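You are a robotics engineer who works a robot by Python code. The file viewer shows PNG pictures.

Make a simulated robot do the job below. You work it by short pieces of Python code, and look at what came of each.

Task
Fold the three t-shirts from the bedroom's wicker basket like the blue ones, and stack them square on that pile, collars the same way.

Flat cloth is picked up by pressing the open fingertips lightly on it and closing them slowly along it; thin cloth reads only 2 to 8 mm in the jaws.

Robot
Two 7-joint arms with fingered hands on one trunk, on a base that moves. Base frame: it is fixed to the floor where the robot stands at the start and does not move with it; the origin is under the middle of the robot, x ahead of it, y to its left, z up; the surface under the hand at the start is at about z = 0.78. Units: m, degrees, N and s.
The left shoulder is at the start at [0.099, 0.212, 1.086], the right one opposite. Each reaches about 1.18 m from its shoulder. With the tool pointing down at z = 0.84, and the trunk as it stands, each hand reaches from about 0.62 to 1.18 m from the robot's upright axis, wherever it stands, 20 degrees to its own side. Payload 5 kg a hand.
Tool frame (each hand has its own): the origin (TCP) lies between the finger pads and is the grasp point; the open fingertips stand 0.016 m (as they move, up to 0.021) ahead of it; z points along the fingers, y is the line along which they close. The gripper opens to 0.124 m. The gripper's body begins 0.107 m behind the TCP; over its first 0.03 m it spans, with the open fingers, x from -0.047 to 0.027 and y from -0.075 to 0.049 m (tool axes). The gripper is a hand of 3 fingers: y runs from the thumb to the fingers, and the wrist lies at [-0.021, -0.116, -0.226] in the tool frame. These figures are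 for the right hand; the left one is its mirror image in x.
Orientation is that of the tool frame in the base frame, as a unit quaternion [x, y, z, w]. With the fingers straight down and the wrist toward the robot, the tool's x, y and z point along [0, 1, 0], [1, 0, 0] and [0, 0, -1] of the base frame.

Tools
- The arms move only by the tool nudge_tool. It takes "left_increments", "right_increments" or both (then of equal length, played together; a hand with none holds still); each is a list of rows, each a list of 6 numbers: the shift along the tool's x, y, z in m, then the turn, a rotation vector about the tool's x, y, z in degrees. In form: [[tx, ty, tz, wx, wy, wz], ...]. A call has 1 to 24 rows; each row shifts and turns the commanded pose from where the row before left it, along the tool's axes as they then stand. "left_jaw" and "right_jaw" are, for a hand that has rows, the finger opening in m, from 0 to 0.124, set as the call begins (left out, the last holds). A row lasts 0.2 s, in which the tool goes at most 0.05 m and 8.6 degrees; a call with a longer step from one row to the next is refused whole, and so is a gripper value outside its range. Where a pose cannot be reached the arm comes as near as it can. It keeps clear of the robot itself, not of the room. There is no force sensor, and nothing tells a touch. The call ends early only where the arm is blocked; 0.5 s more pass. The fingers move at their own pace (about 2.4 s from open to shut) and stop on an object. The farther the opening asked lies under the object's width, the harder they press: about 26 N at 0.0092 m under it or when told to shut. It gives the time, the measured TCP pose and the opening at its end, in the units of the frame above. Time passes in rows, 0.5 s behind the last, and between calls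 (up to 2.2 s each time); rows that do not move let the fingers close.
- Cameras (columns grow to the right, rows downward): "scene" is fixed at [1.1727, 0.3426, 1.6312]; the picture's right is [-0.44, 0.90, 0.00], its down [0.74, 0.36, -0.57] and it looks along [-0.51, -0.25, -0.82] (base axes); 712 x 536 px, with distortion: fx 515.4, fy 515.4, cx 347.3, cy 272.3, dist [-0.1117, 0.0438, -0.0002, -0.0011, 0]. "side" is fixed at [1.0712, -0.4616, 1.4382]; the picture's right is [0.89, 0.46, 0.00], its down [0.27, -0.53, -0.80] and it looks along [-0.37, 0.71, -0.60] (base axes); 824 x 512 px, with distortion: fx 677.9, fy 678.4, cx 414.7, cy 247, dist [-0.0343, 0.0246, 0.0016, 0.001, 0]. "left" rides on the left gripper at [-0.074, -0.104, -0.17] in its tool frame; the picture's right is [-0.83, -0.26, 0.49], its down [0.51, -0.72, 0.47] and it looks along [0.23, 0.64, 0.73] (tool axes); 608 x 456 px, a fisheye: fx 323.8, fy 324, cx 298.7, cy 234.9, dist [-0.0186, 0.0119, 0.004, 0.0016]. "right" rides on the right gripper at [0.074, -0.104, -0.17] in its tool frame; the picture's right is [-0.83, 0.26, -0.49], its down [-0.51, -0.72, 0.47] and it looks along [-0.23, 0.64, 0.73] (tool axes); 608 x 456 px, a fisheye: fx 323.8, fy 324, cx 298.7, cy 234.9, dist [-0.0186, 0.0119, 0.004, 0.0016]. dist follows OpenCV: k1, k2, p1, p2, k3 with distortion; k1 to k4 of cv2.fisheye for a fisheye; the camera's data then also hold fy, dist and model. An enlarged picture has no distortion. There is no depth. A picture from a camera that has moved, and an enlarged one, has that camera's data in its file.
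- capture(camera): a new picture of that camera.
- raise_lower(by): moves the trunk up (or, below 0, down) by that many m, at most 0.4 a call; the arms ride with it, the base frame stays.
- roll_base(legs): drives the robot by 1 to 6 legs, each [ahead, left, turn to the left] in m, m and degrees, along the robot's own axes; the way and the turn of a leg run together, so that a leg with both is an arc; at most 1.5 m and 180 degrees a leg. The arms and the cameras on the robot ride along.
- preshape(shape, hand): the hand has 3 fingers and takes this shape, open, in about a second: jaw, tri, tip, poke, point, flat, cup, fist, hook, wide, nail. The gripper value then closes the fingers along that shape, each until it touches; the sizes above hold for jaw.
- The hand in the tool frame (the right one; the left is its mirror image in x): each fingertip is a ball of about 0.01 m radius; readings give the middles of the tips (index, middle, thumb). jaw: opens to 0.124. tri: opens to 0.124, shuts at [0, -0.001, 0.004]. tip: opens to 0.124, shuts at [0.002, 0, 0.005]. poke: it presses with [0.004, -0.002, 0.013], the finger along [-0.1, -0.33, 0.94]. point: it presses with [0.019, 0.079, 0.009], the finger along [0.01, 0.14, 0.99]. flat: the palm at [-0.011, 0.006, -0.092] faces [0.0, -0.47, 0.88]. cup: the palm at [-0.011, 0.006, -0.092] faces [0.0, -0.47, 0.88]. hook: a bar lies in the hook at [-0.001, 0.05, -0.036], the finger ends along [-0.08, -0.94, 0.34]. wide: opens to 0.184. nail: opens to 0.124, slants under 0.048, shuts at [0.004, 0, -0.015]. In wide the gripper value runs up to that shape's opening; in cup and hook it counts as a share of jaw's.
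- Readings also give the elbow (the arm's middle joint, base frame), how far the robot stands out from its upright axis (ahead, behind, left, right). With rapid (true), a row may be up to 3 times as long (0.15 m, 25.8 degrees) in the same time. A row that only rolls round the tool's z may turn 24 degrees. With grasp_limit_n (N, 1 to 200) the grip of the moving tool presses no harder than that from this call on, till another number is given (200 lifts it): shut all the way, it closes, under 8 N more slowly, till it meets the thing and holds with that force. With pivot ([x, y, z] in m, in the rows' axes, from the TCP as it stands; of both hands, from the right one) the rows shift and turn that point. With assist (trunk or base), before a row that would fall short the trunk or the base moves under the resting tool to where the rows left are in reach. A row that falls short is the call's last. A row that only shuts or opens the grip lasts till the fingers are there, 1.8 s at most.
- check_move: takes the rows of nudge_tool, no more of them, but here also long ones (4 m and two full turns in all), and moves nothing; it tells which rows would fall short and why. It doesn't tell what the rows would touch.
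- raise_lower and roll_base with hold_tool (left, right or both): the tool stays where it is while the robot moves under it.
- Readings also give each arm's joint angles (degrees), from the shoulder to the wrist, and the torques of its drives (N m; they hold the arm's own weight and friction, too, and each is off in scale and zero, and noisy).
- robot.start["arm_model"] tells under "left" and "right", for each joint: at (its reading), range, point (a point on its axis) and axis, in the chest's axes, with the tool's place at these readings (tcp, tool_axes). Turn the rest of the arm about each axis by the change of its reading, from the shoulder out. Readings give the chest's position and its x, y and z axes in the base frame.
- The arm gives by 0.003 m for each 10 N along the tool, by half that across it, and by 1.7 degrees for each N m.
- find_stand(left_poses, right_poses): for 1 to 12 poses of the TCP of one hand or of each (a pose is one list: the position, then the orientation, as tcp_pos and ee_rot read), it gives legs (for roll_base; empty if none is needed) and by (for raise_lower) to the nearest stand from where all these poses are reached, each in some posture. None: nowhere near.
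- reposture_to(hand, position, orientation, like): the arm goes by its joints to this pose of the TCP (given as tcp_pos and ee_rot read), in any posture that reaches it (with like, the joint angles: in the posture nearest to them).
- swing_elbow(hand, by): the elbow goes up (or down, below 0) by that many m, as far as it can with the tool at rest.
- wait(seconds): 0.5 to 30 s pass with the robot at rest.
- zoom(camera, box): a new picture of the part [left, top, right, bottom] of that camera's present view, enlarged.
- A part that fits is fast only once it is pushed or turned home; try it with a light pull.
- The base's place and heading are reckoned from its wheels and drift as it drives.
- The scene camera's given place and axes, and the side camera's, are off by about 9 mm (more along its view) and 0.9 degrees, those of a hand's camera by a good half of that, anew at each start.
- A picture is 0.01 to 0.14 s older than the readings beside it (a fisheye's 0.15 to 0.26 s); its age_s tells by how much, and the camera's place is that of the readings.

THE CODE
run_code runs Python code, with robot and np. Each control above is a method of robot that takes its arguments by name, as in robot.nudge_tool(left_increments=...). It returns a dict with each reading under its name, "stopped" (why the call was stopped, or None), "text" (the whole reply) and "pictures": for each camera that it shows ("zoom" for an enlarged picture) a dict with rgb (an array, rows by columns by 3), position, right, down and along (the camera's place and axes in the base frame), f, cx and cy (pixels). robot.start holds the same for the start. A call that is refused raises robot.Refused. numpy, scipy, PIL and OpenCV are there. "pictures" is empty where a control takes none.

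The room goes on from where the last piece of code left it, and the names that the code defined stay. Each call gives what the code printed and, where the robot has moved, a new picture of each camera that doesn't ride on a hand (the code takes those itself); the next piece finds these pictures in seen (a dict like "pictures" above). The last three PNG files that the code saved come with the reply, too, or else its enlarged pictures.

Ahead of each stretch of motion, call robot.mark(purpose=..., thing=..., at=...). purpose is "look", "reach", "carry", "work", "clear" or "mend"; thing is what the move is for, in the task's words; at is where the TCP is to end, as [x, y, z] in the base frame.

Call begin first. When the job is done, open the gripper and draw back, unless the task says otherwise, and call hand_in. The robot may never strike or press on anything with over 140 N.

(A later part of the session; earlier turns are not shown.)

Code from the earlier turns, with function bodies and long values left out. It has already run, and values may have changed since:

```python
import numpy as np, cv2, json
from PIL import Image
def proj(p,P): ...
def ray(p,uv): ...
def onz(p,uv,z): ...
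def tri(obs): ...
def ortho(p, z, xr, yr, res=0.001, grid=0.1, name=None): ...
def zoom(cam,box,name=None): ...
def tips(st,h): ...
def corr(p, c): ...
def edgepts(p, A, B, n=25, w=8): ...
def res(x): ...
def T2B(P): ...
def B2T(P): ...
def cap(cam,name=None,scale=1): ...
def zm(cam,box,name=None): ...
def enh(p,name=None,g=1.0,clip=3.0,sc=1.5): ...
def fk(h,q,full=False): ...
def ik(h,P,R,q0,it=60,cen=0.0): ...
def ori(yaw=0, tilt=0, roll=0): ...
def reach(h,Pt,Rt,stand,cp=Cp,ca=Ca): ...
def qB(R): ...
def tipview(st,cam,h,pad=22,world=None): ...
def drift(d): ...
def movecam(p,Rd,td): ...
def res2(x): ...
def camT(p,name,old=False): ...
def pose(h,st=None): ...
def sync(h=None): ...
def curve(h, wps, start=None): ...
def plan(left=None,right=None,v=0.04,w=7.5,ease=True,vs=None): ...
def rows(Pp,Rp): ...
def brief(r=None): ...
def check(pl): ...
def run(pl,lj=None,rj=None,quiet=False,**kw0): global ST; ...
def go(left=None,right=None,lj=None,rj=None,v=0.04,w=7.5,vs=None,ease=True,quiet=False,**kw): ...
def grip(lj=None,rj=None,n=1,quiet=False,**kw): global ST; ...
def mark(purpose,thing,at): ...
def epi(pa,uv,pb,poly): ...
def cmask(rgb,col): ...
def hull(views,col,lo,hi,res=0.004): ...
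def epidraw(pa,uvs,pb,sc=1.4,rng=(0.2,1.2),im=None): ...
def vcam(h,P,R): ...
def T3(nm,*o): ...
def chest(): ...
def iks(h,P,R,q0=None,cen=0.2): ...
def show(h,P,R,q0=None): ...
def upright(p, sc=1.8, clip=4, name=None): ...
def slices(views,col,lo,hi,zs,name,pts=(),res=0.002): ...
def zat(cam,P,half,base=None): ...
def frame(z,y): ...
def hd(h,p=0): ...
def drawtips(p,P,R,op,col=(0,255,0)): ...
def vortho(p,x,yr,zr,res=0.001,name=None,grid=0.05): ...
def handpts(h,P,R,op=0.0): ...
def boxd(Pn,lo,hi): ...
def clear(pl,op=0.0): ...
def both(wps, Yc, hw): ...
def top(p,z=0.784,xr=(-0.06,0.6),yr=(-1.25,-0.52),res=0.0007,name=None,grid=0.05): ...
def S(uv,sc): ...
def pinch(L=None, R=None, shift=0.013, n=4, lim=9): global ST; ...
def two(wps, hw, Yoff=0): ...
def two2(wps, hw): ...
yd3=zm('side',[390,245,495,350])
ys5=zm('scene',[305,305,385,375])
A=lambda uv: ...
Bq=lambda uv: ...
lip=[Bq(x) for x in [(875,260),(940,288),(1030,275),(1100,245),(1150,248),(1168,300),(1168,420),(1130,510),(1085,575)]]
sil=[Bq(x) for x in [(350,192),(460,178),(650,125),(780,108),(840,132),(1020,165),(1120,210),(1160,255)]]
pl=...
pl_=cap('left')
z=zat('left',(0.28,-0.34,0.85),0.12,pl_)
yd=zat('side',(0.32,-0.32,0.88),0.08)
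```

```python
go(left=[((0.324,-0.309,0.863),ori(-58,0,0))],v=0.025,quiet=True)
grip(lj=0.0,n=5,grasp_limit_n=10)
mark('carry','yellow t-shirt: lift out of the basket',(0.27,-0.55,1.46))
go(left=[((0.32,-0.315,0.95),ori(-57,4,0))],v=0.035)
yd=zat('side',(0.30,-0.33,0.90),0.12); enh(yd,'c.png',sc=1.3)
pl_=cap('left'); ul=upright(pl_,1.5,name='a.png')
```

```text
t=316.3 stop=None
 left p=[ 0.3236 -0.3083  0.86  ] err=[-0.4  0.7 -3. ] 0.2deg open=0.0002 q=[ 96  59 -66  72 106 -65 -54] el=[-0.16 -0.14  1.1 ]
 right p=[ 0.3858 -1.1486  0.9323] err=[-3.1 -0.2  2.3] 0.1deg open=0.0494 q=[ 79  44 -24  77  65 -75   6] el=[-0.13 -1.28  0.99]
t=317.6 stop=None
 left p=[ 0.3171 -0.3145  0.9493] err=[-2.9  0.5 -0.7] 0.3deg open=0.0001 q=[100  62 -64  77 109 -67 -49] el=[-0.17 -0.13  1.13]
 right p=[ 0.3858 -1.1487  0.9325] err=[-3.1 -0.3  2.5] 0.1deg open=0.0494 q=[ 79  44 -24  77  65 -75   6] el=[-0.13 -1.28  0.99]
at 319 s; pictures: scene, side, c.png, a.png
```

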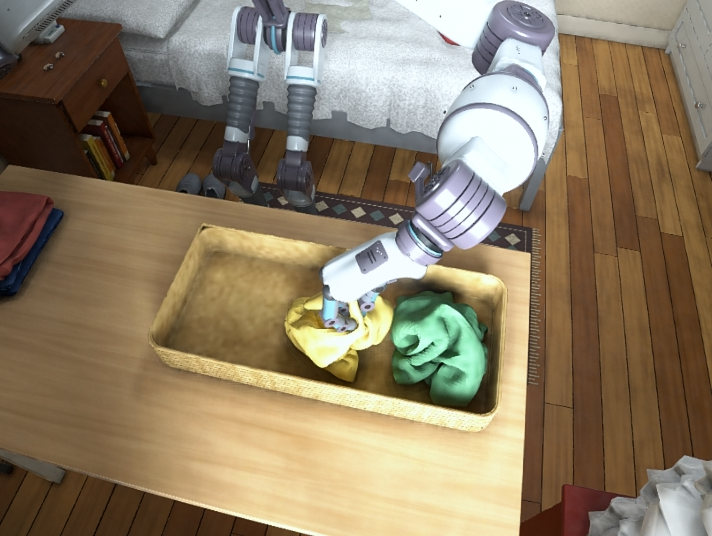

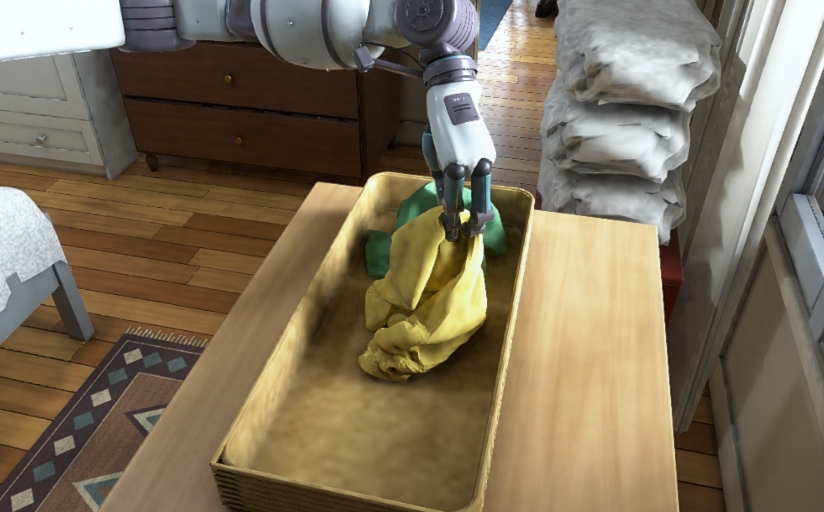

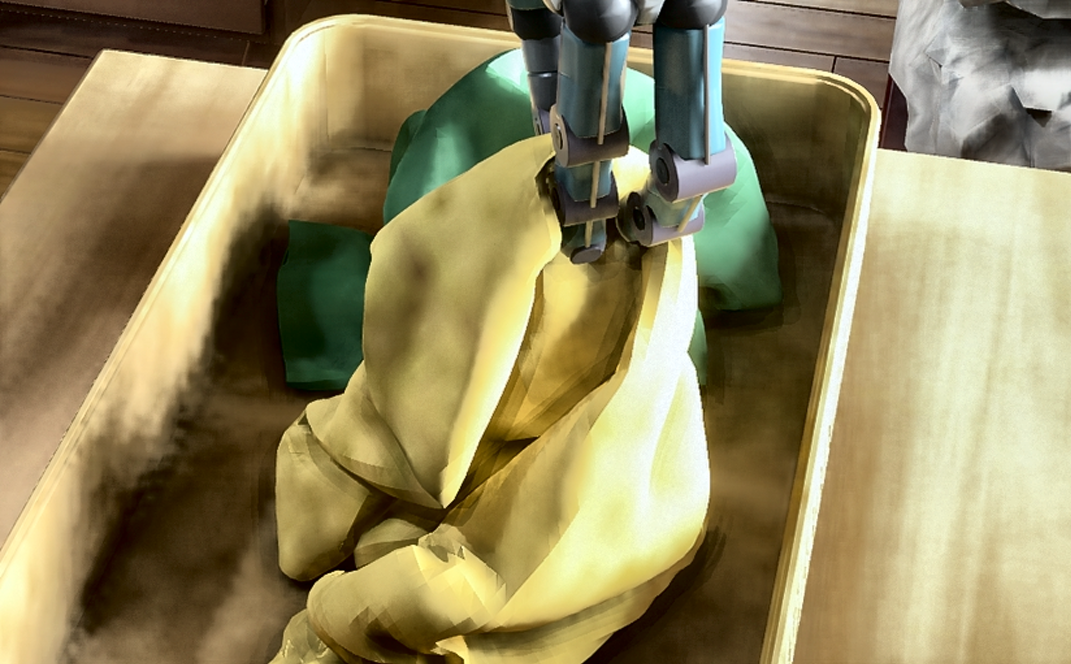

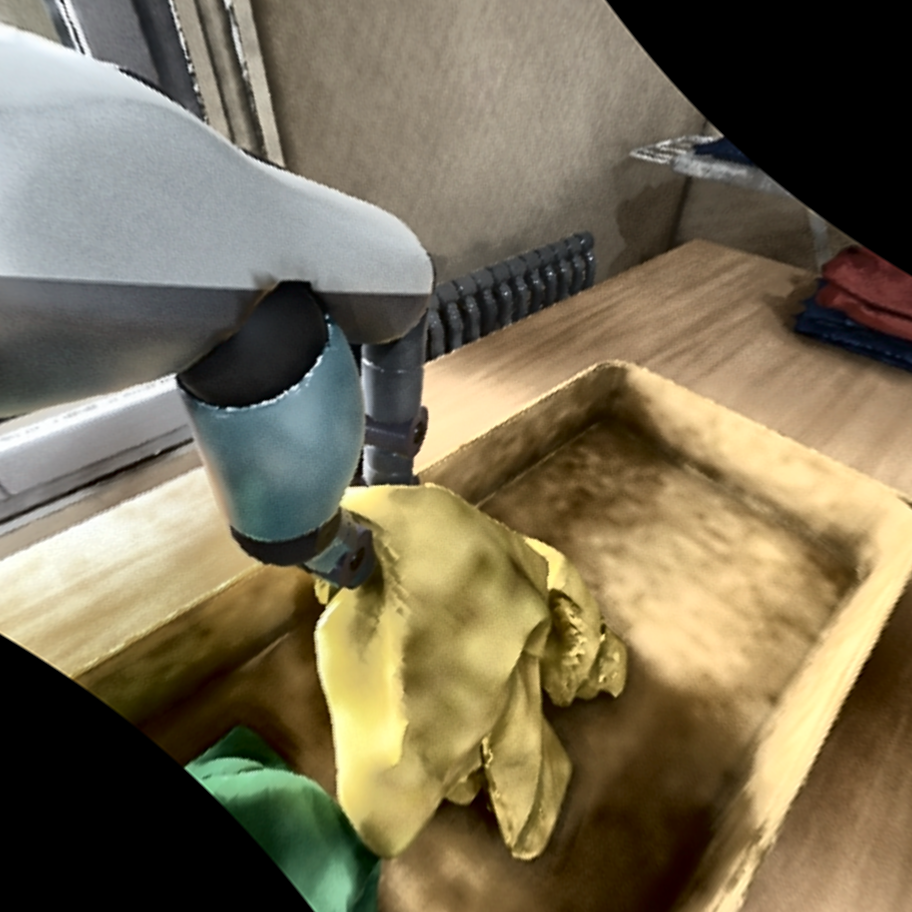

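```python
pl=plan(left=[((0.305,-0.35,1.10),ori(-48,15,-8)),((0.285,-0.44,1.29),ori(-32,28,-22)),((0.27,-0.54,1.42),ori(-15,35,-35))],
        right=[((0.35,-1.08,1.0),ori(5,0,30)),((0.24,-0.92,1.08),ori(-4,0,58)),((0.15,-0.76,1.12),ori(-10,0,78))],v=0.045)
clear(pl,0.04); check(pl)
```

```text
left clear: basket 0.087@0 table 0.153 pile 0.641 arm 0.225 ikerr 0.000 end q [129  62 -61 108  75 -55  65]
right clear: basket 0.259@14 table 0.130 pile 0.099 arm 0.128 ikerr 0.000 end q [ 52  23 -12 135  45 -64  84]
hand-hand 0.333@14
check: every row is in reach
left fingertips at the last pose, as now bent (base frame): [[0.816, -0.052, 1.422], [0.816, -0.032, 1.409], [0.799, -0.051, 1.409]]
right fingertips at the last pose, as now bent (base frame): [[0.777, -0.279, 1.128], [0.778, -0.284, 1.105], [0.707, -0.287, 1.12]]
at 321 s; pictures: scene, side
```

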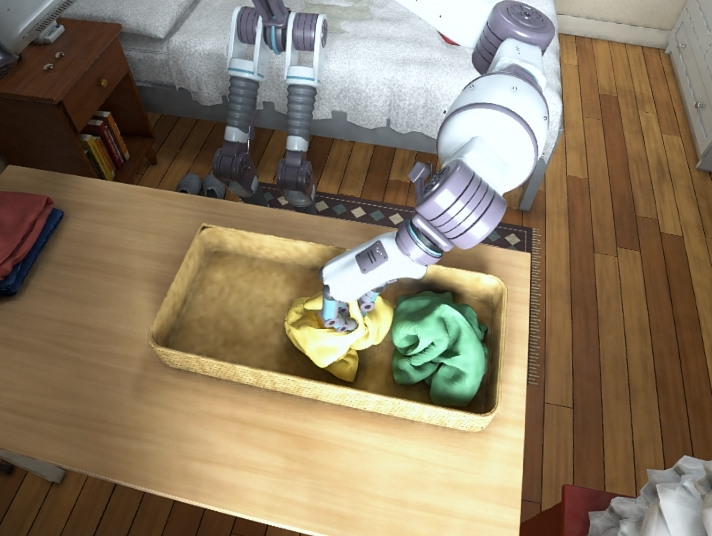

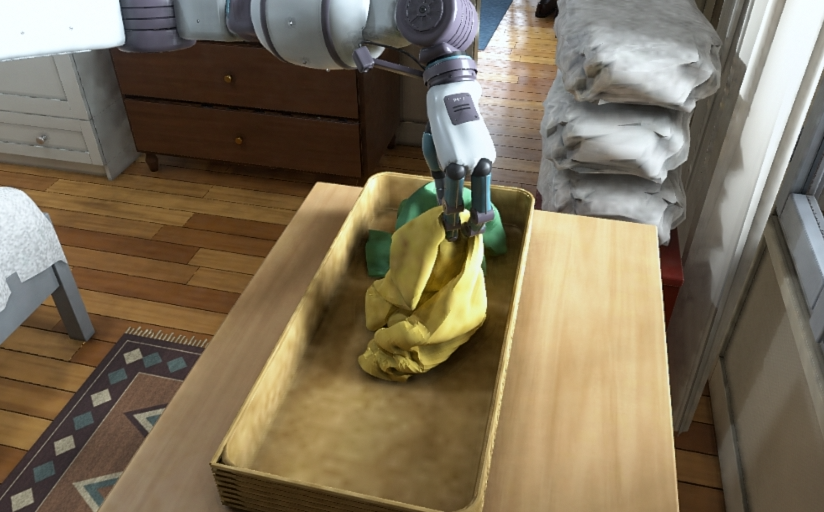

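```python
run(pl,rj=0.035)
pr=cap('right'); ur=upright(pr,1.7,name='a.png')
ps=cap('scene'); pd=cap('side')
ys=zat('scene',(0.27,-0.54,1.18),0.25,ps); us=upright(ys,1.4,name='b.png')
enh(pd,'c.png',sc=1.6)
```

```text
t=326.6 stop=None
 left p=[ 0.2683 -0.5389  1.4189] err=[-1.7  1.1 -1.1] 0.1deg open=0.0001 q=[127  62 -59 109  75 -55  64] el=[-0.17 -0.13  1.25]
 right p=[ 0.1476 -0.7589  1.1207] err=[-2.4  1.1  0.7] 0.3deg open=0.0346 q=[ 52  23 -12 135  45 -64  84] el=[-0.22 -1.14  0.8 ]
at 329 s; pictures: scene, side, a.png, b.png, c.png
```

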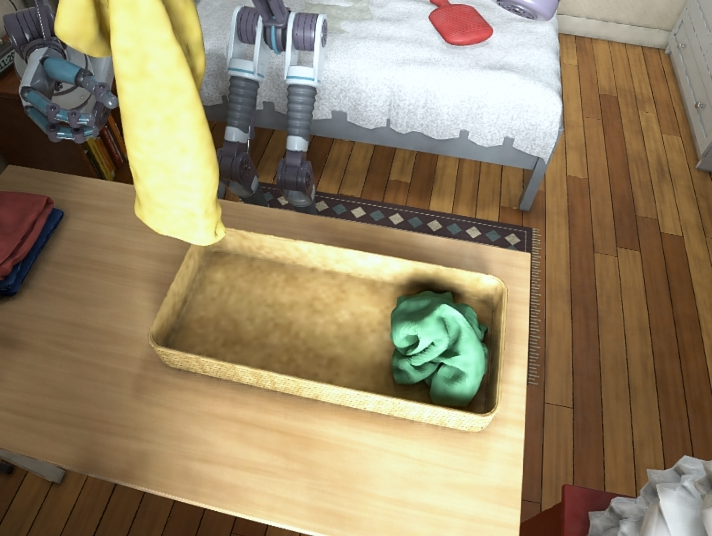

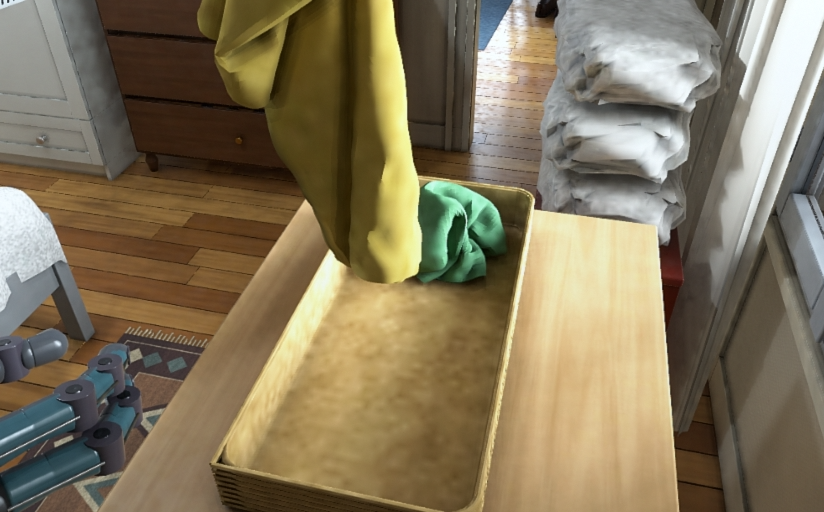

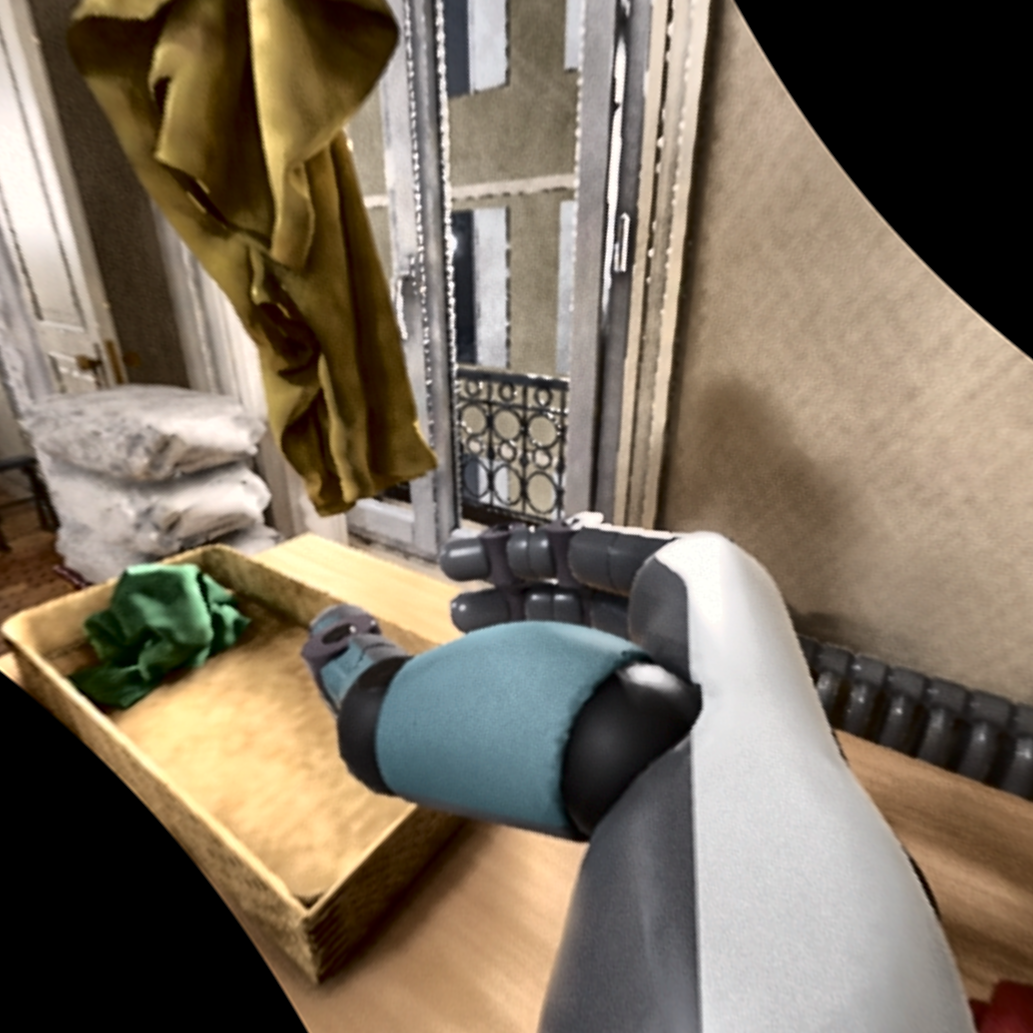

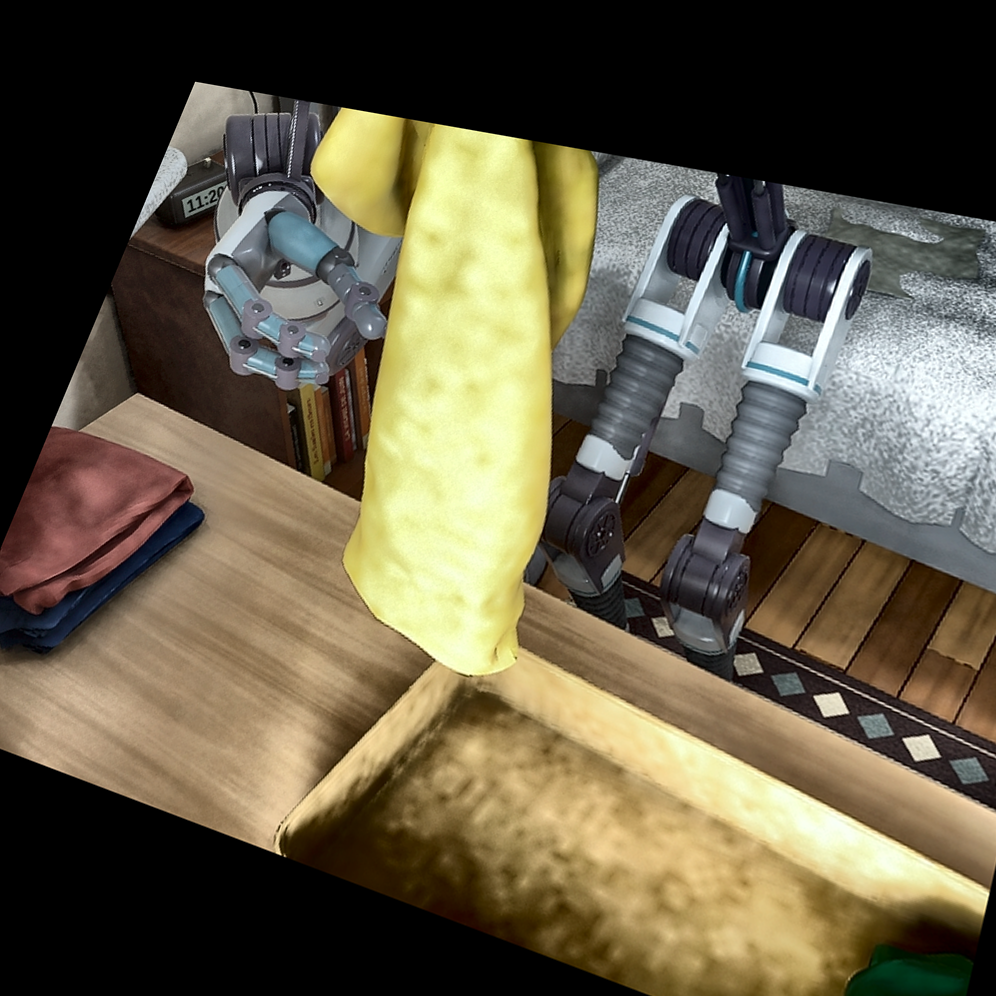

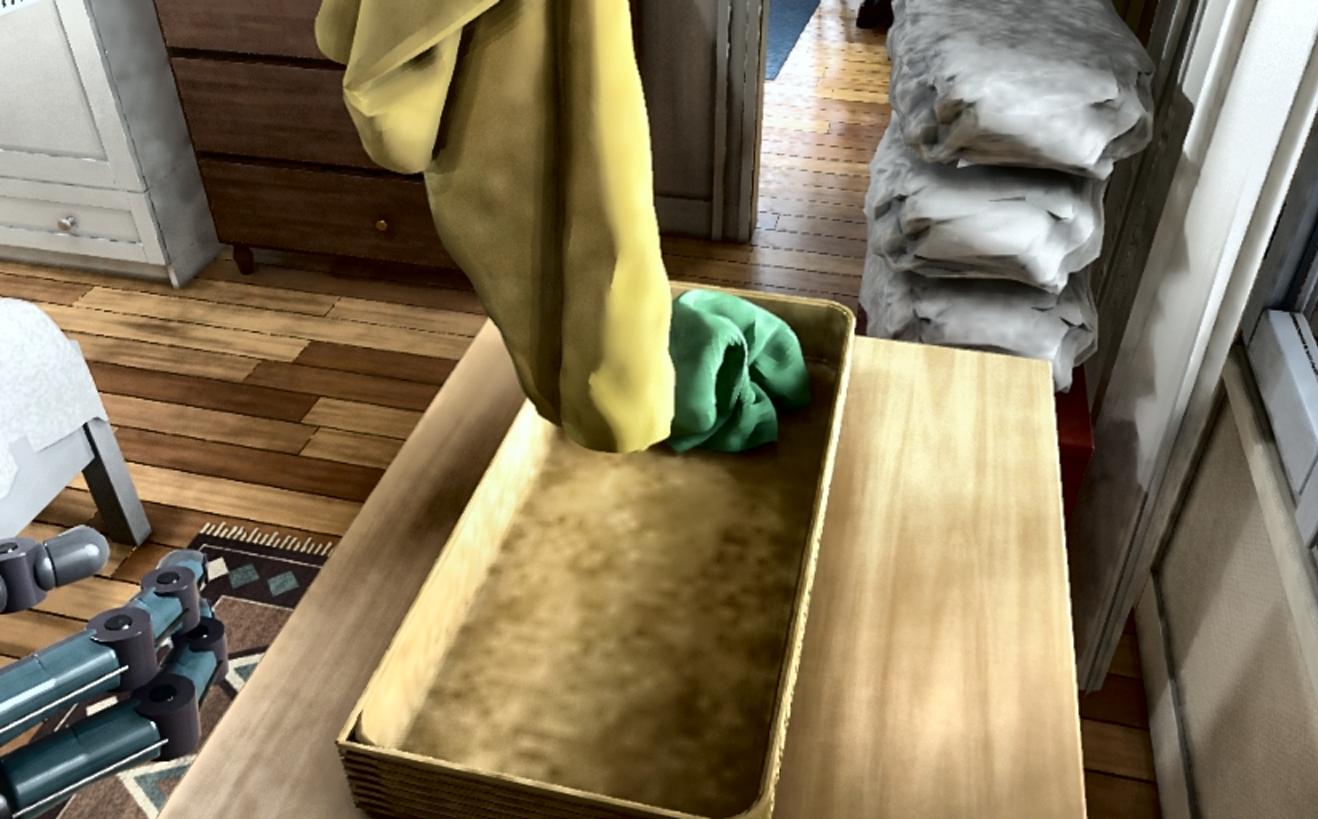

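```python
z=zat('right',(0.28,-0.53,1.12),0.10,pr); u1=upright(z,1.6,clip=5,name='a.png')
z=zat('right',(0.25,-0.55,1.28),0.12,pr); u2=upright(z,1.6,clip=5,name='b.png')
pl_=cap('left'); ul=upright(pl_,1.7,name='c.png'); print(pr['position'],pl_['position'])
```

```text
[ 0.02153345 -0.89107972  1.23154304] [ 0.08440732 -0.50381911  1.5283879 ]
at 329 s; pictures: a.png, b.png, c.png
```

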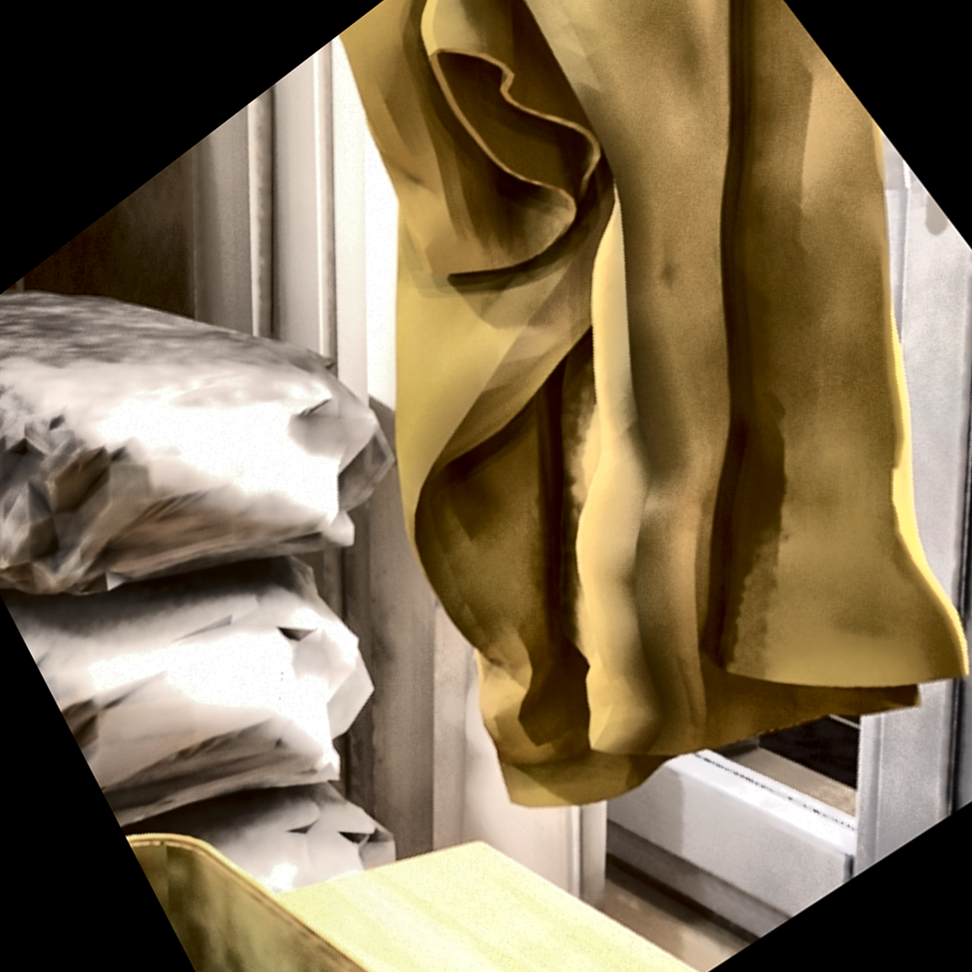

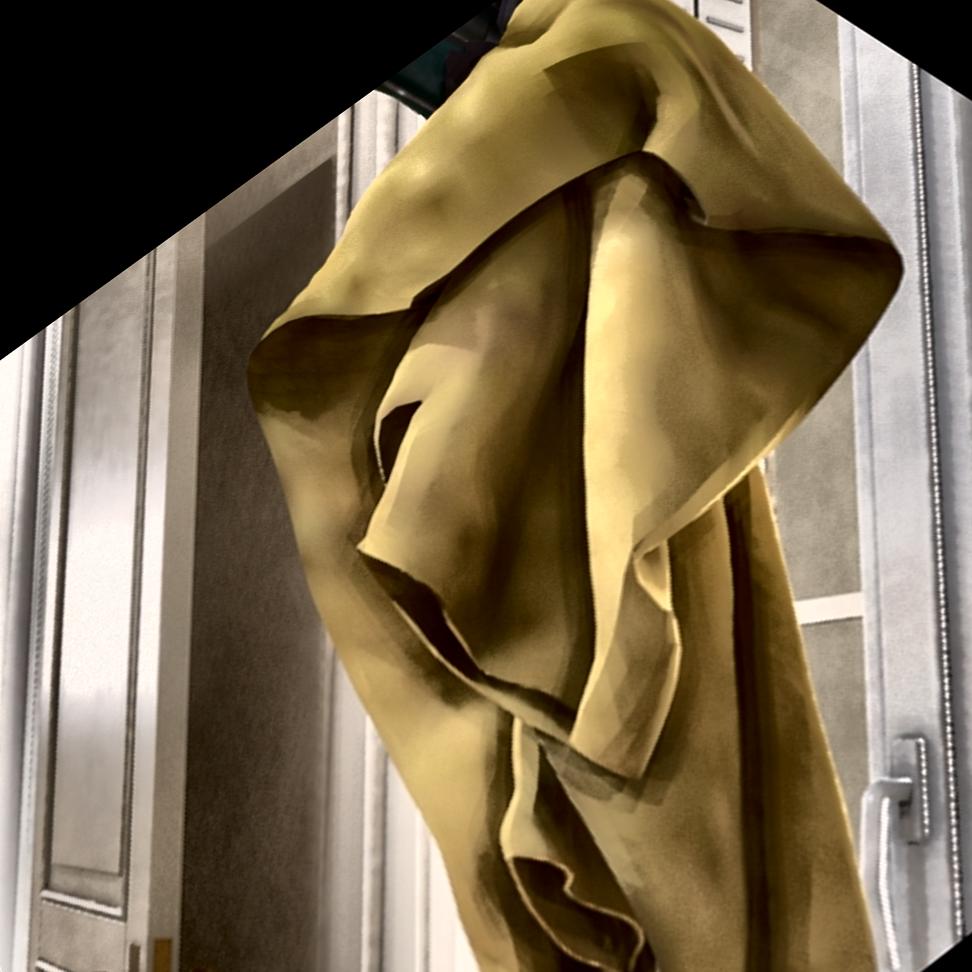

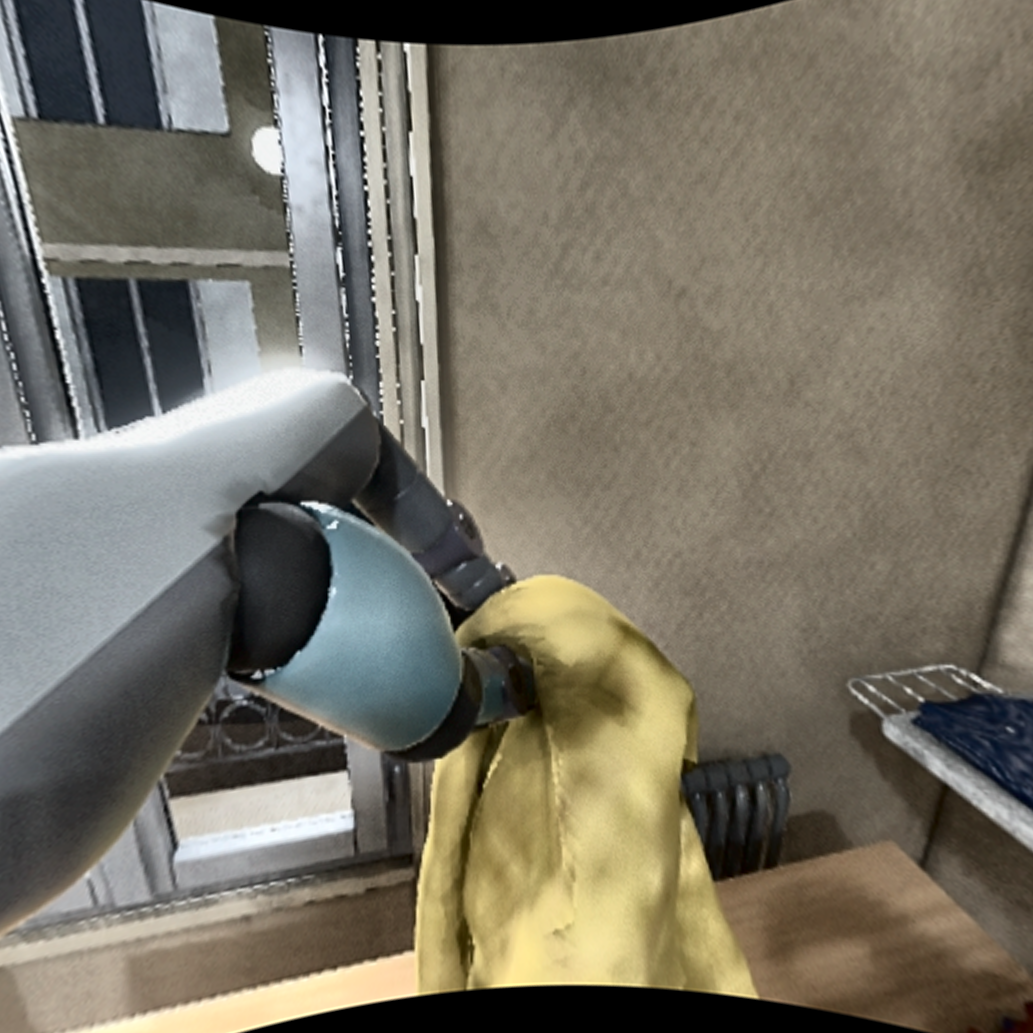

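```python
z=zat('side',(0.29,-0.53,1.11),0.10,pd); ud=upright(z,1.2,clip=5,name='a.png')
z=zat('scene',(0.29,-0.53,1.10),0.09,ps); us=upright(z,1.3,clip=5,name='b.png')
z=zat('right',(0.295,-0.53,1.075),0.065,pr); u3=upright(z,1.6,clip=6,name='c.png')
```

```text
at 329 s; pictures: a.png, b.png, c.png
```

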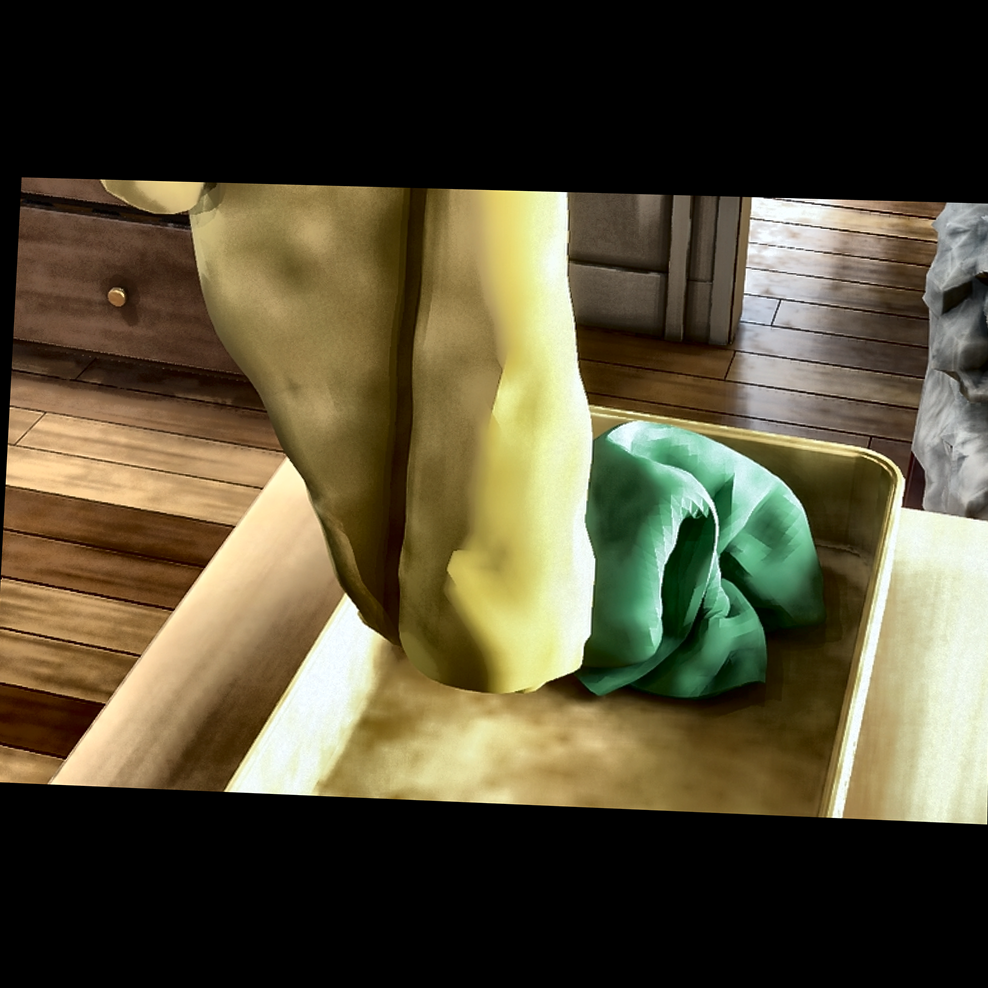

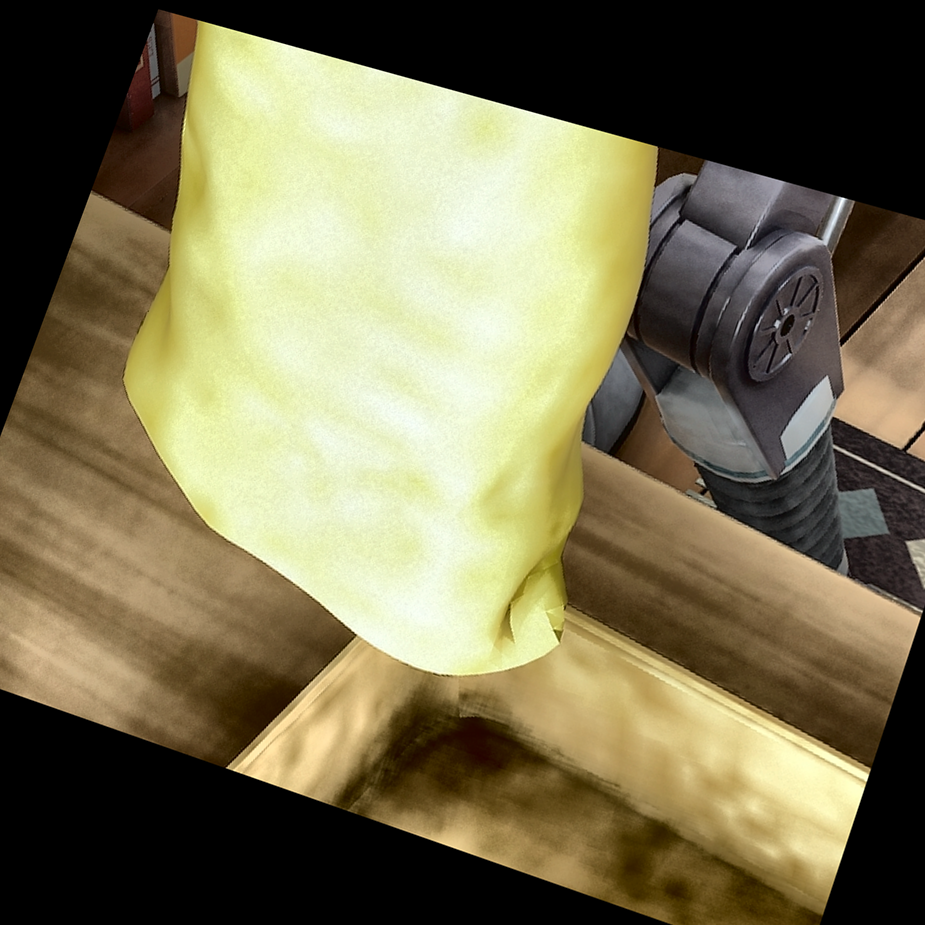

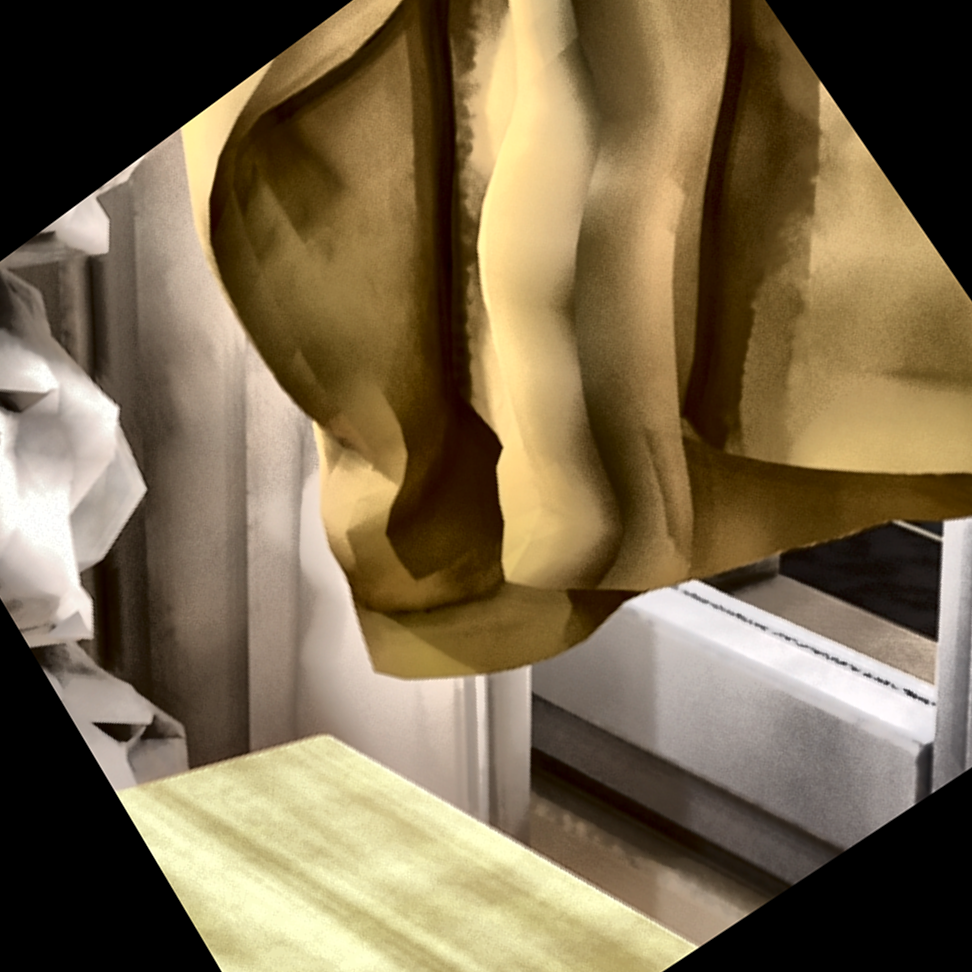

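```python
def epishow(pa,uvs,pb,name,rng=(0.2,1.2)):
    im=pb['rgb'].copy(); cols=[(0,255,0),(0,255,255),(255,0,0),(0,0,255),(255,0,255),(255,255,255)]
    for i,uv in enumerate(uvs):
        d=ray(pa,uv)[0]; ts=np.arange(rng[0],rng[1],0.02); Pn=pa['position']+ts[:,None]*d; q=proj(pb,Pn)
        cv2.polylines(im,[q.astype(np.int32)],False,cols[i%6],1)
    Image.fromarray(im).save(name)
pts=[(590,750),(700,750),(720,668),(965,675),(920,705),(510,800)]
epishow(u1,pts,ud,'a.png',(0.35,0.7)); epishow(u1,pts,us,'b.png',(0.35,0.7))
```

```text
at 329 s; pictures: a.png, b.png
```

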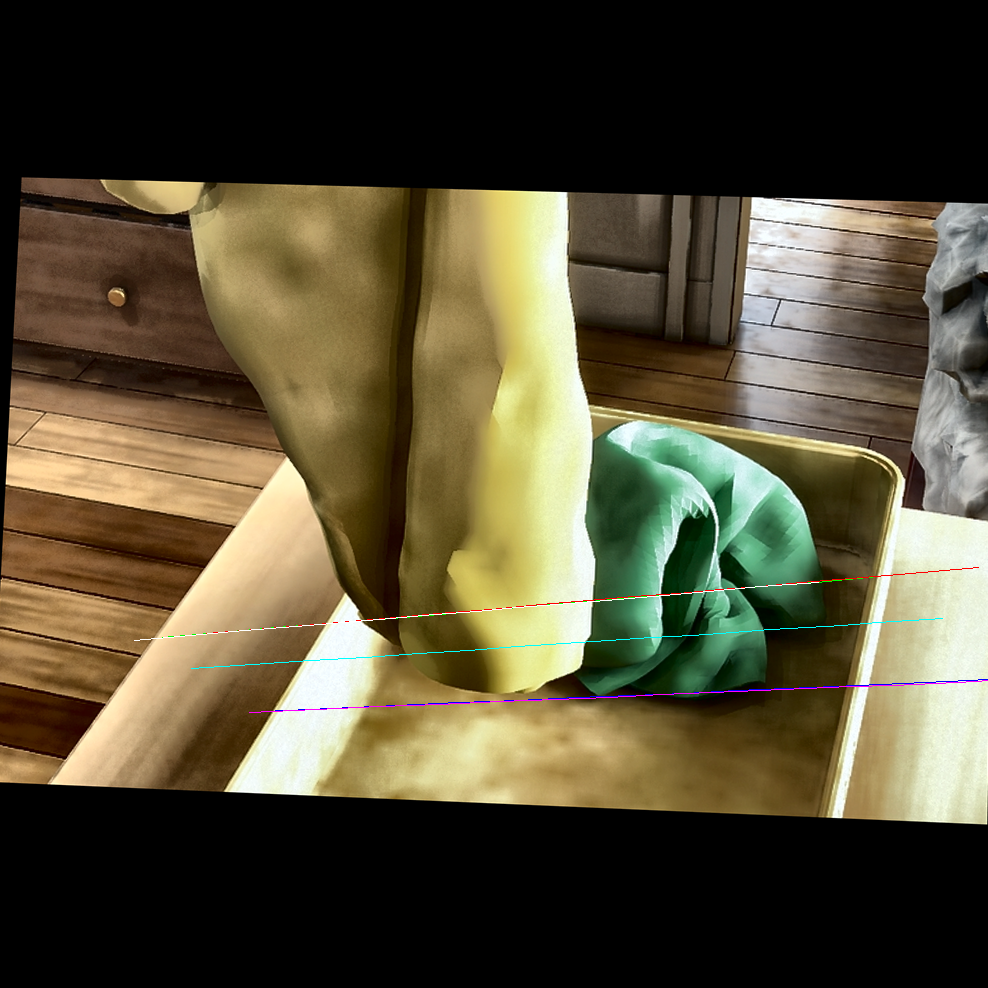

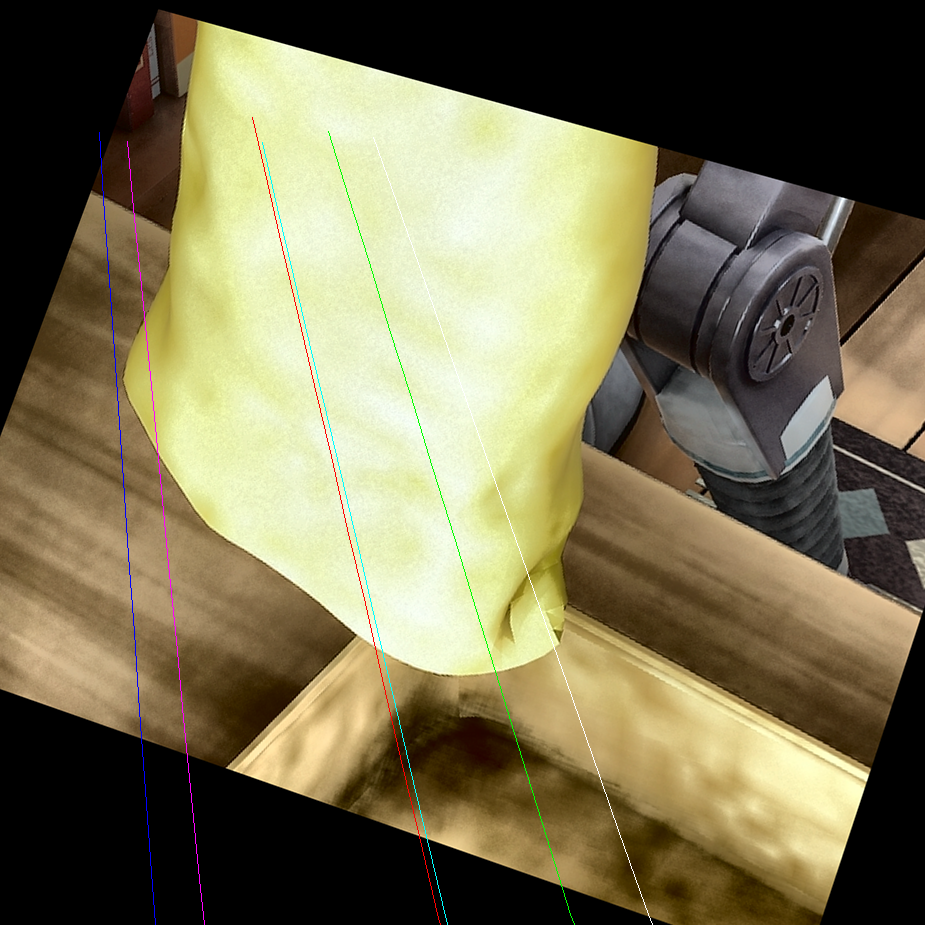

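```python
hold=pose('left')[0]
T3('band bottom',(u1,(590,750)),(ud,(362,620)))
T3('front panel left',(u1,(720,668)),(ud,(402,612)))
T3('front panel right',(u1,(965,675)),(ud,(515,695)),(us,(124,378)))
T3('far right',(u1,(920,705)),(us,(160,455)))
T3('left bottom',(u1,(510,800)),(us,(556,645)))
T3('mid',(u1,(700,750)),(ud,(402,650)))
z=zat('right',(0.29,-0.52,1.075),0.035,pr); u4=upright(z,1.6,clip=8,name='a.png')
z=zat('right',(0.31,-0.565,1.085),0.035,pr); u5=upright(z,1.6,clip=8,name='b.png')
z=zat('right',(0.23,-0.53,1.21),0.07,pr); u6=upright(z,1.6,clip=6,name='c.png')
```

```text
band bottom [ 0.258 -0.573  1.084] [0.0001, 0.0001] d=0.337
front panel left [ 0.278 -0.589  1.102] [0.0007, 0.0007] d=0.321
front panel right [ 0.319 -0.615  1.102] [0.0018, 0.0025, 0.0028] d=0.330
far right [ 0.321 -0.601  1.089] [0.0002, 0.0002] d=0.340
left bottom [ 0.283 -0.507  1.046] [0.0003, 0.0003] d=0.375
mid [ 0.276 -0.585  1.084] [0.0007, 0.0007] d=0.338
at 329 s; pictures: a.png, b.png, c.png
```

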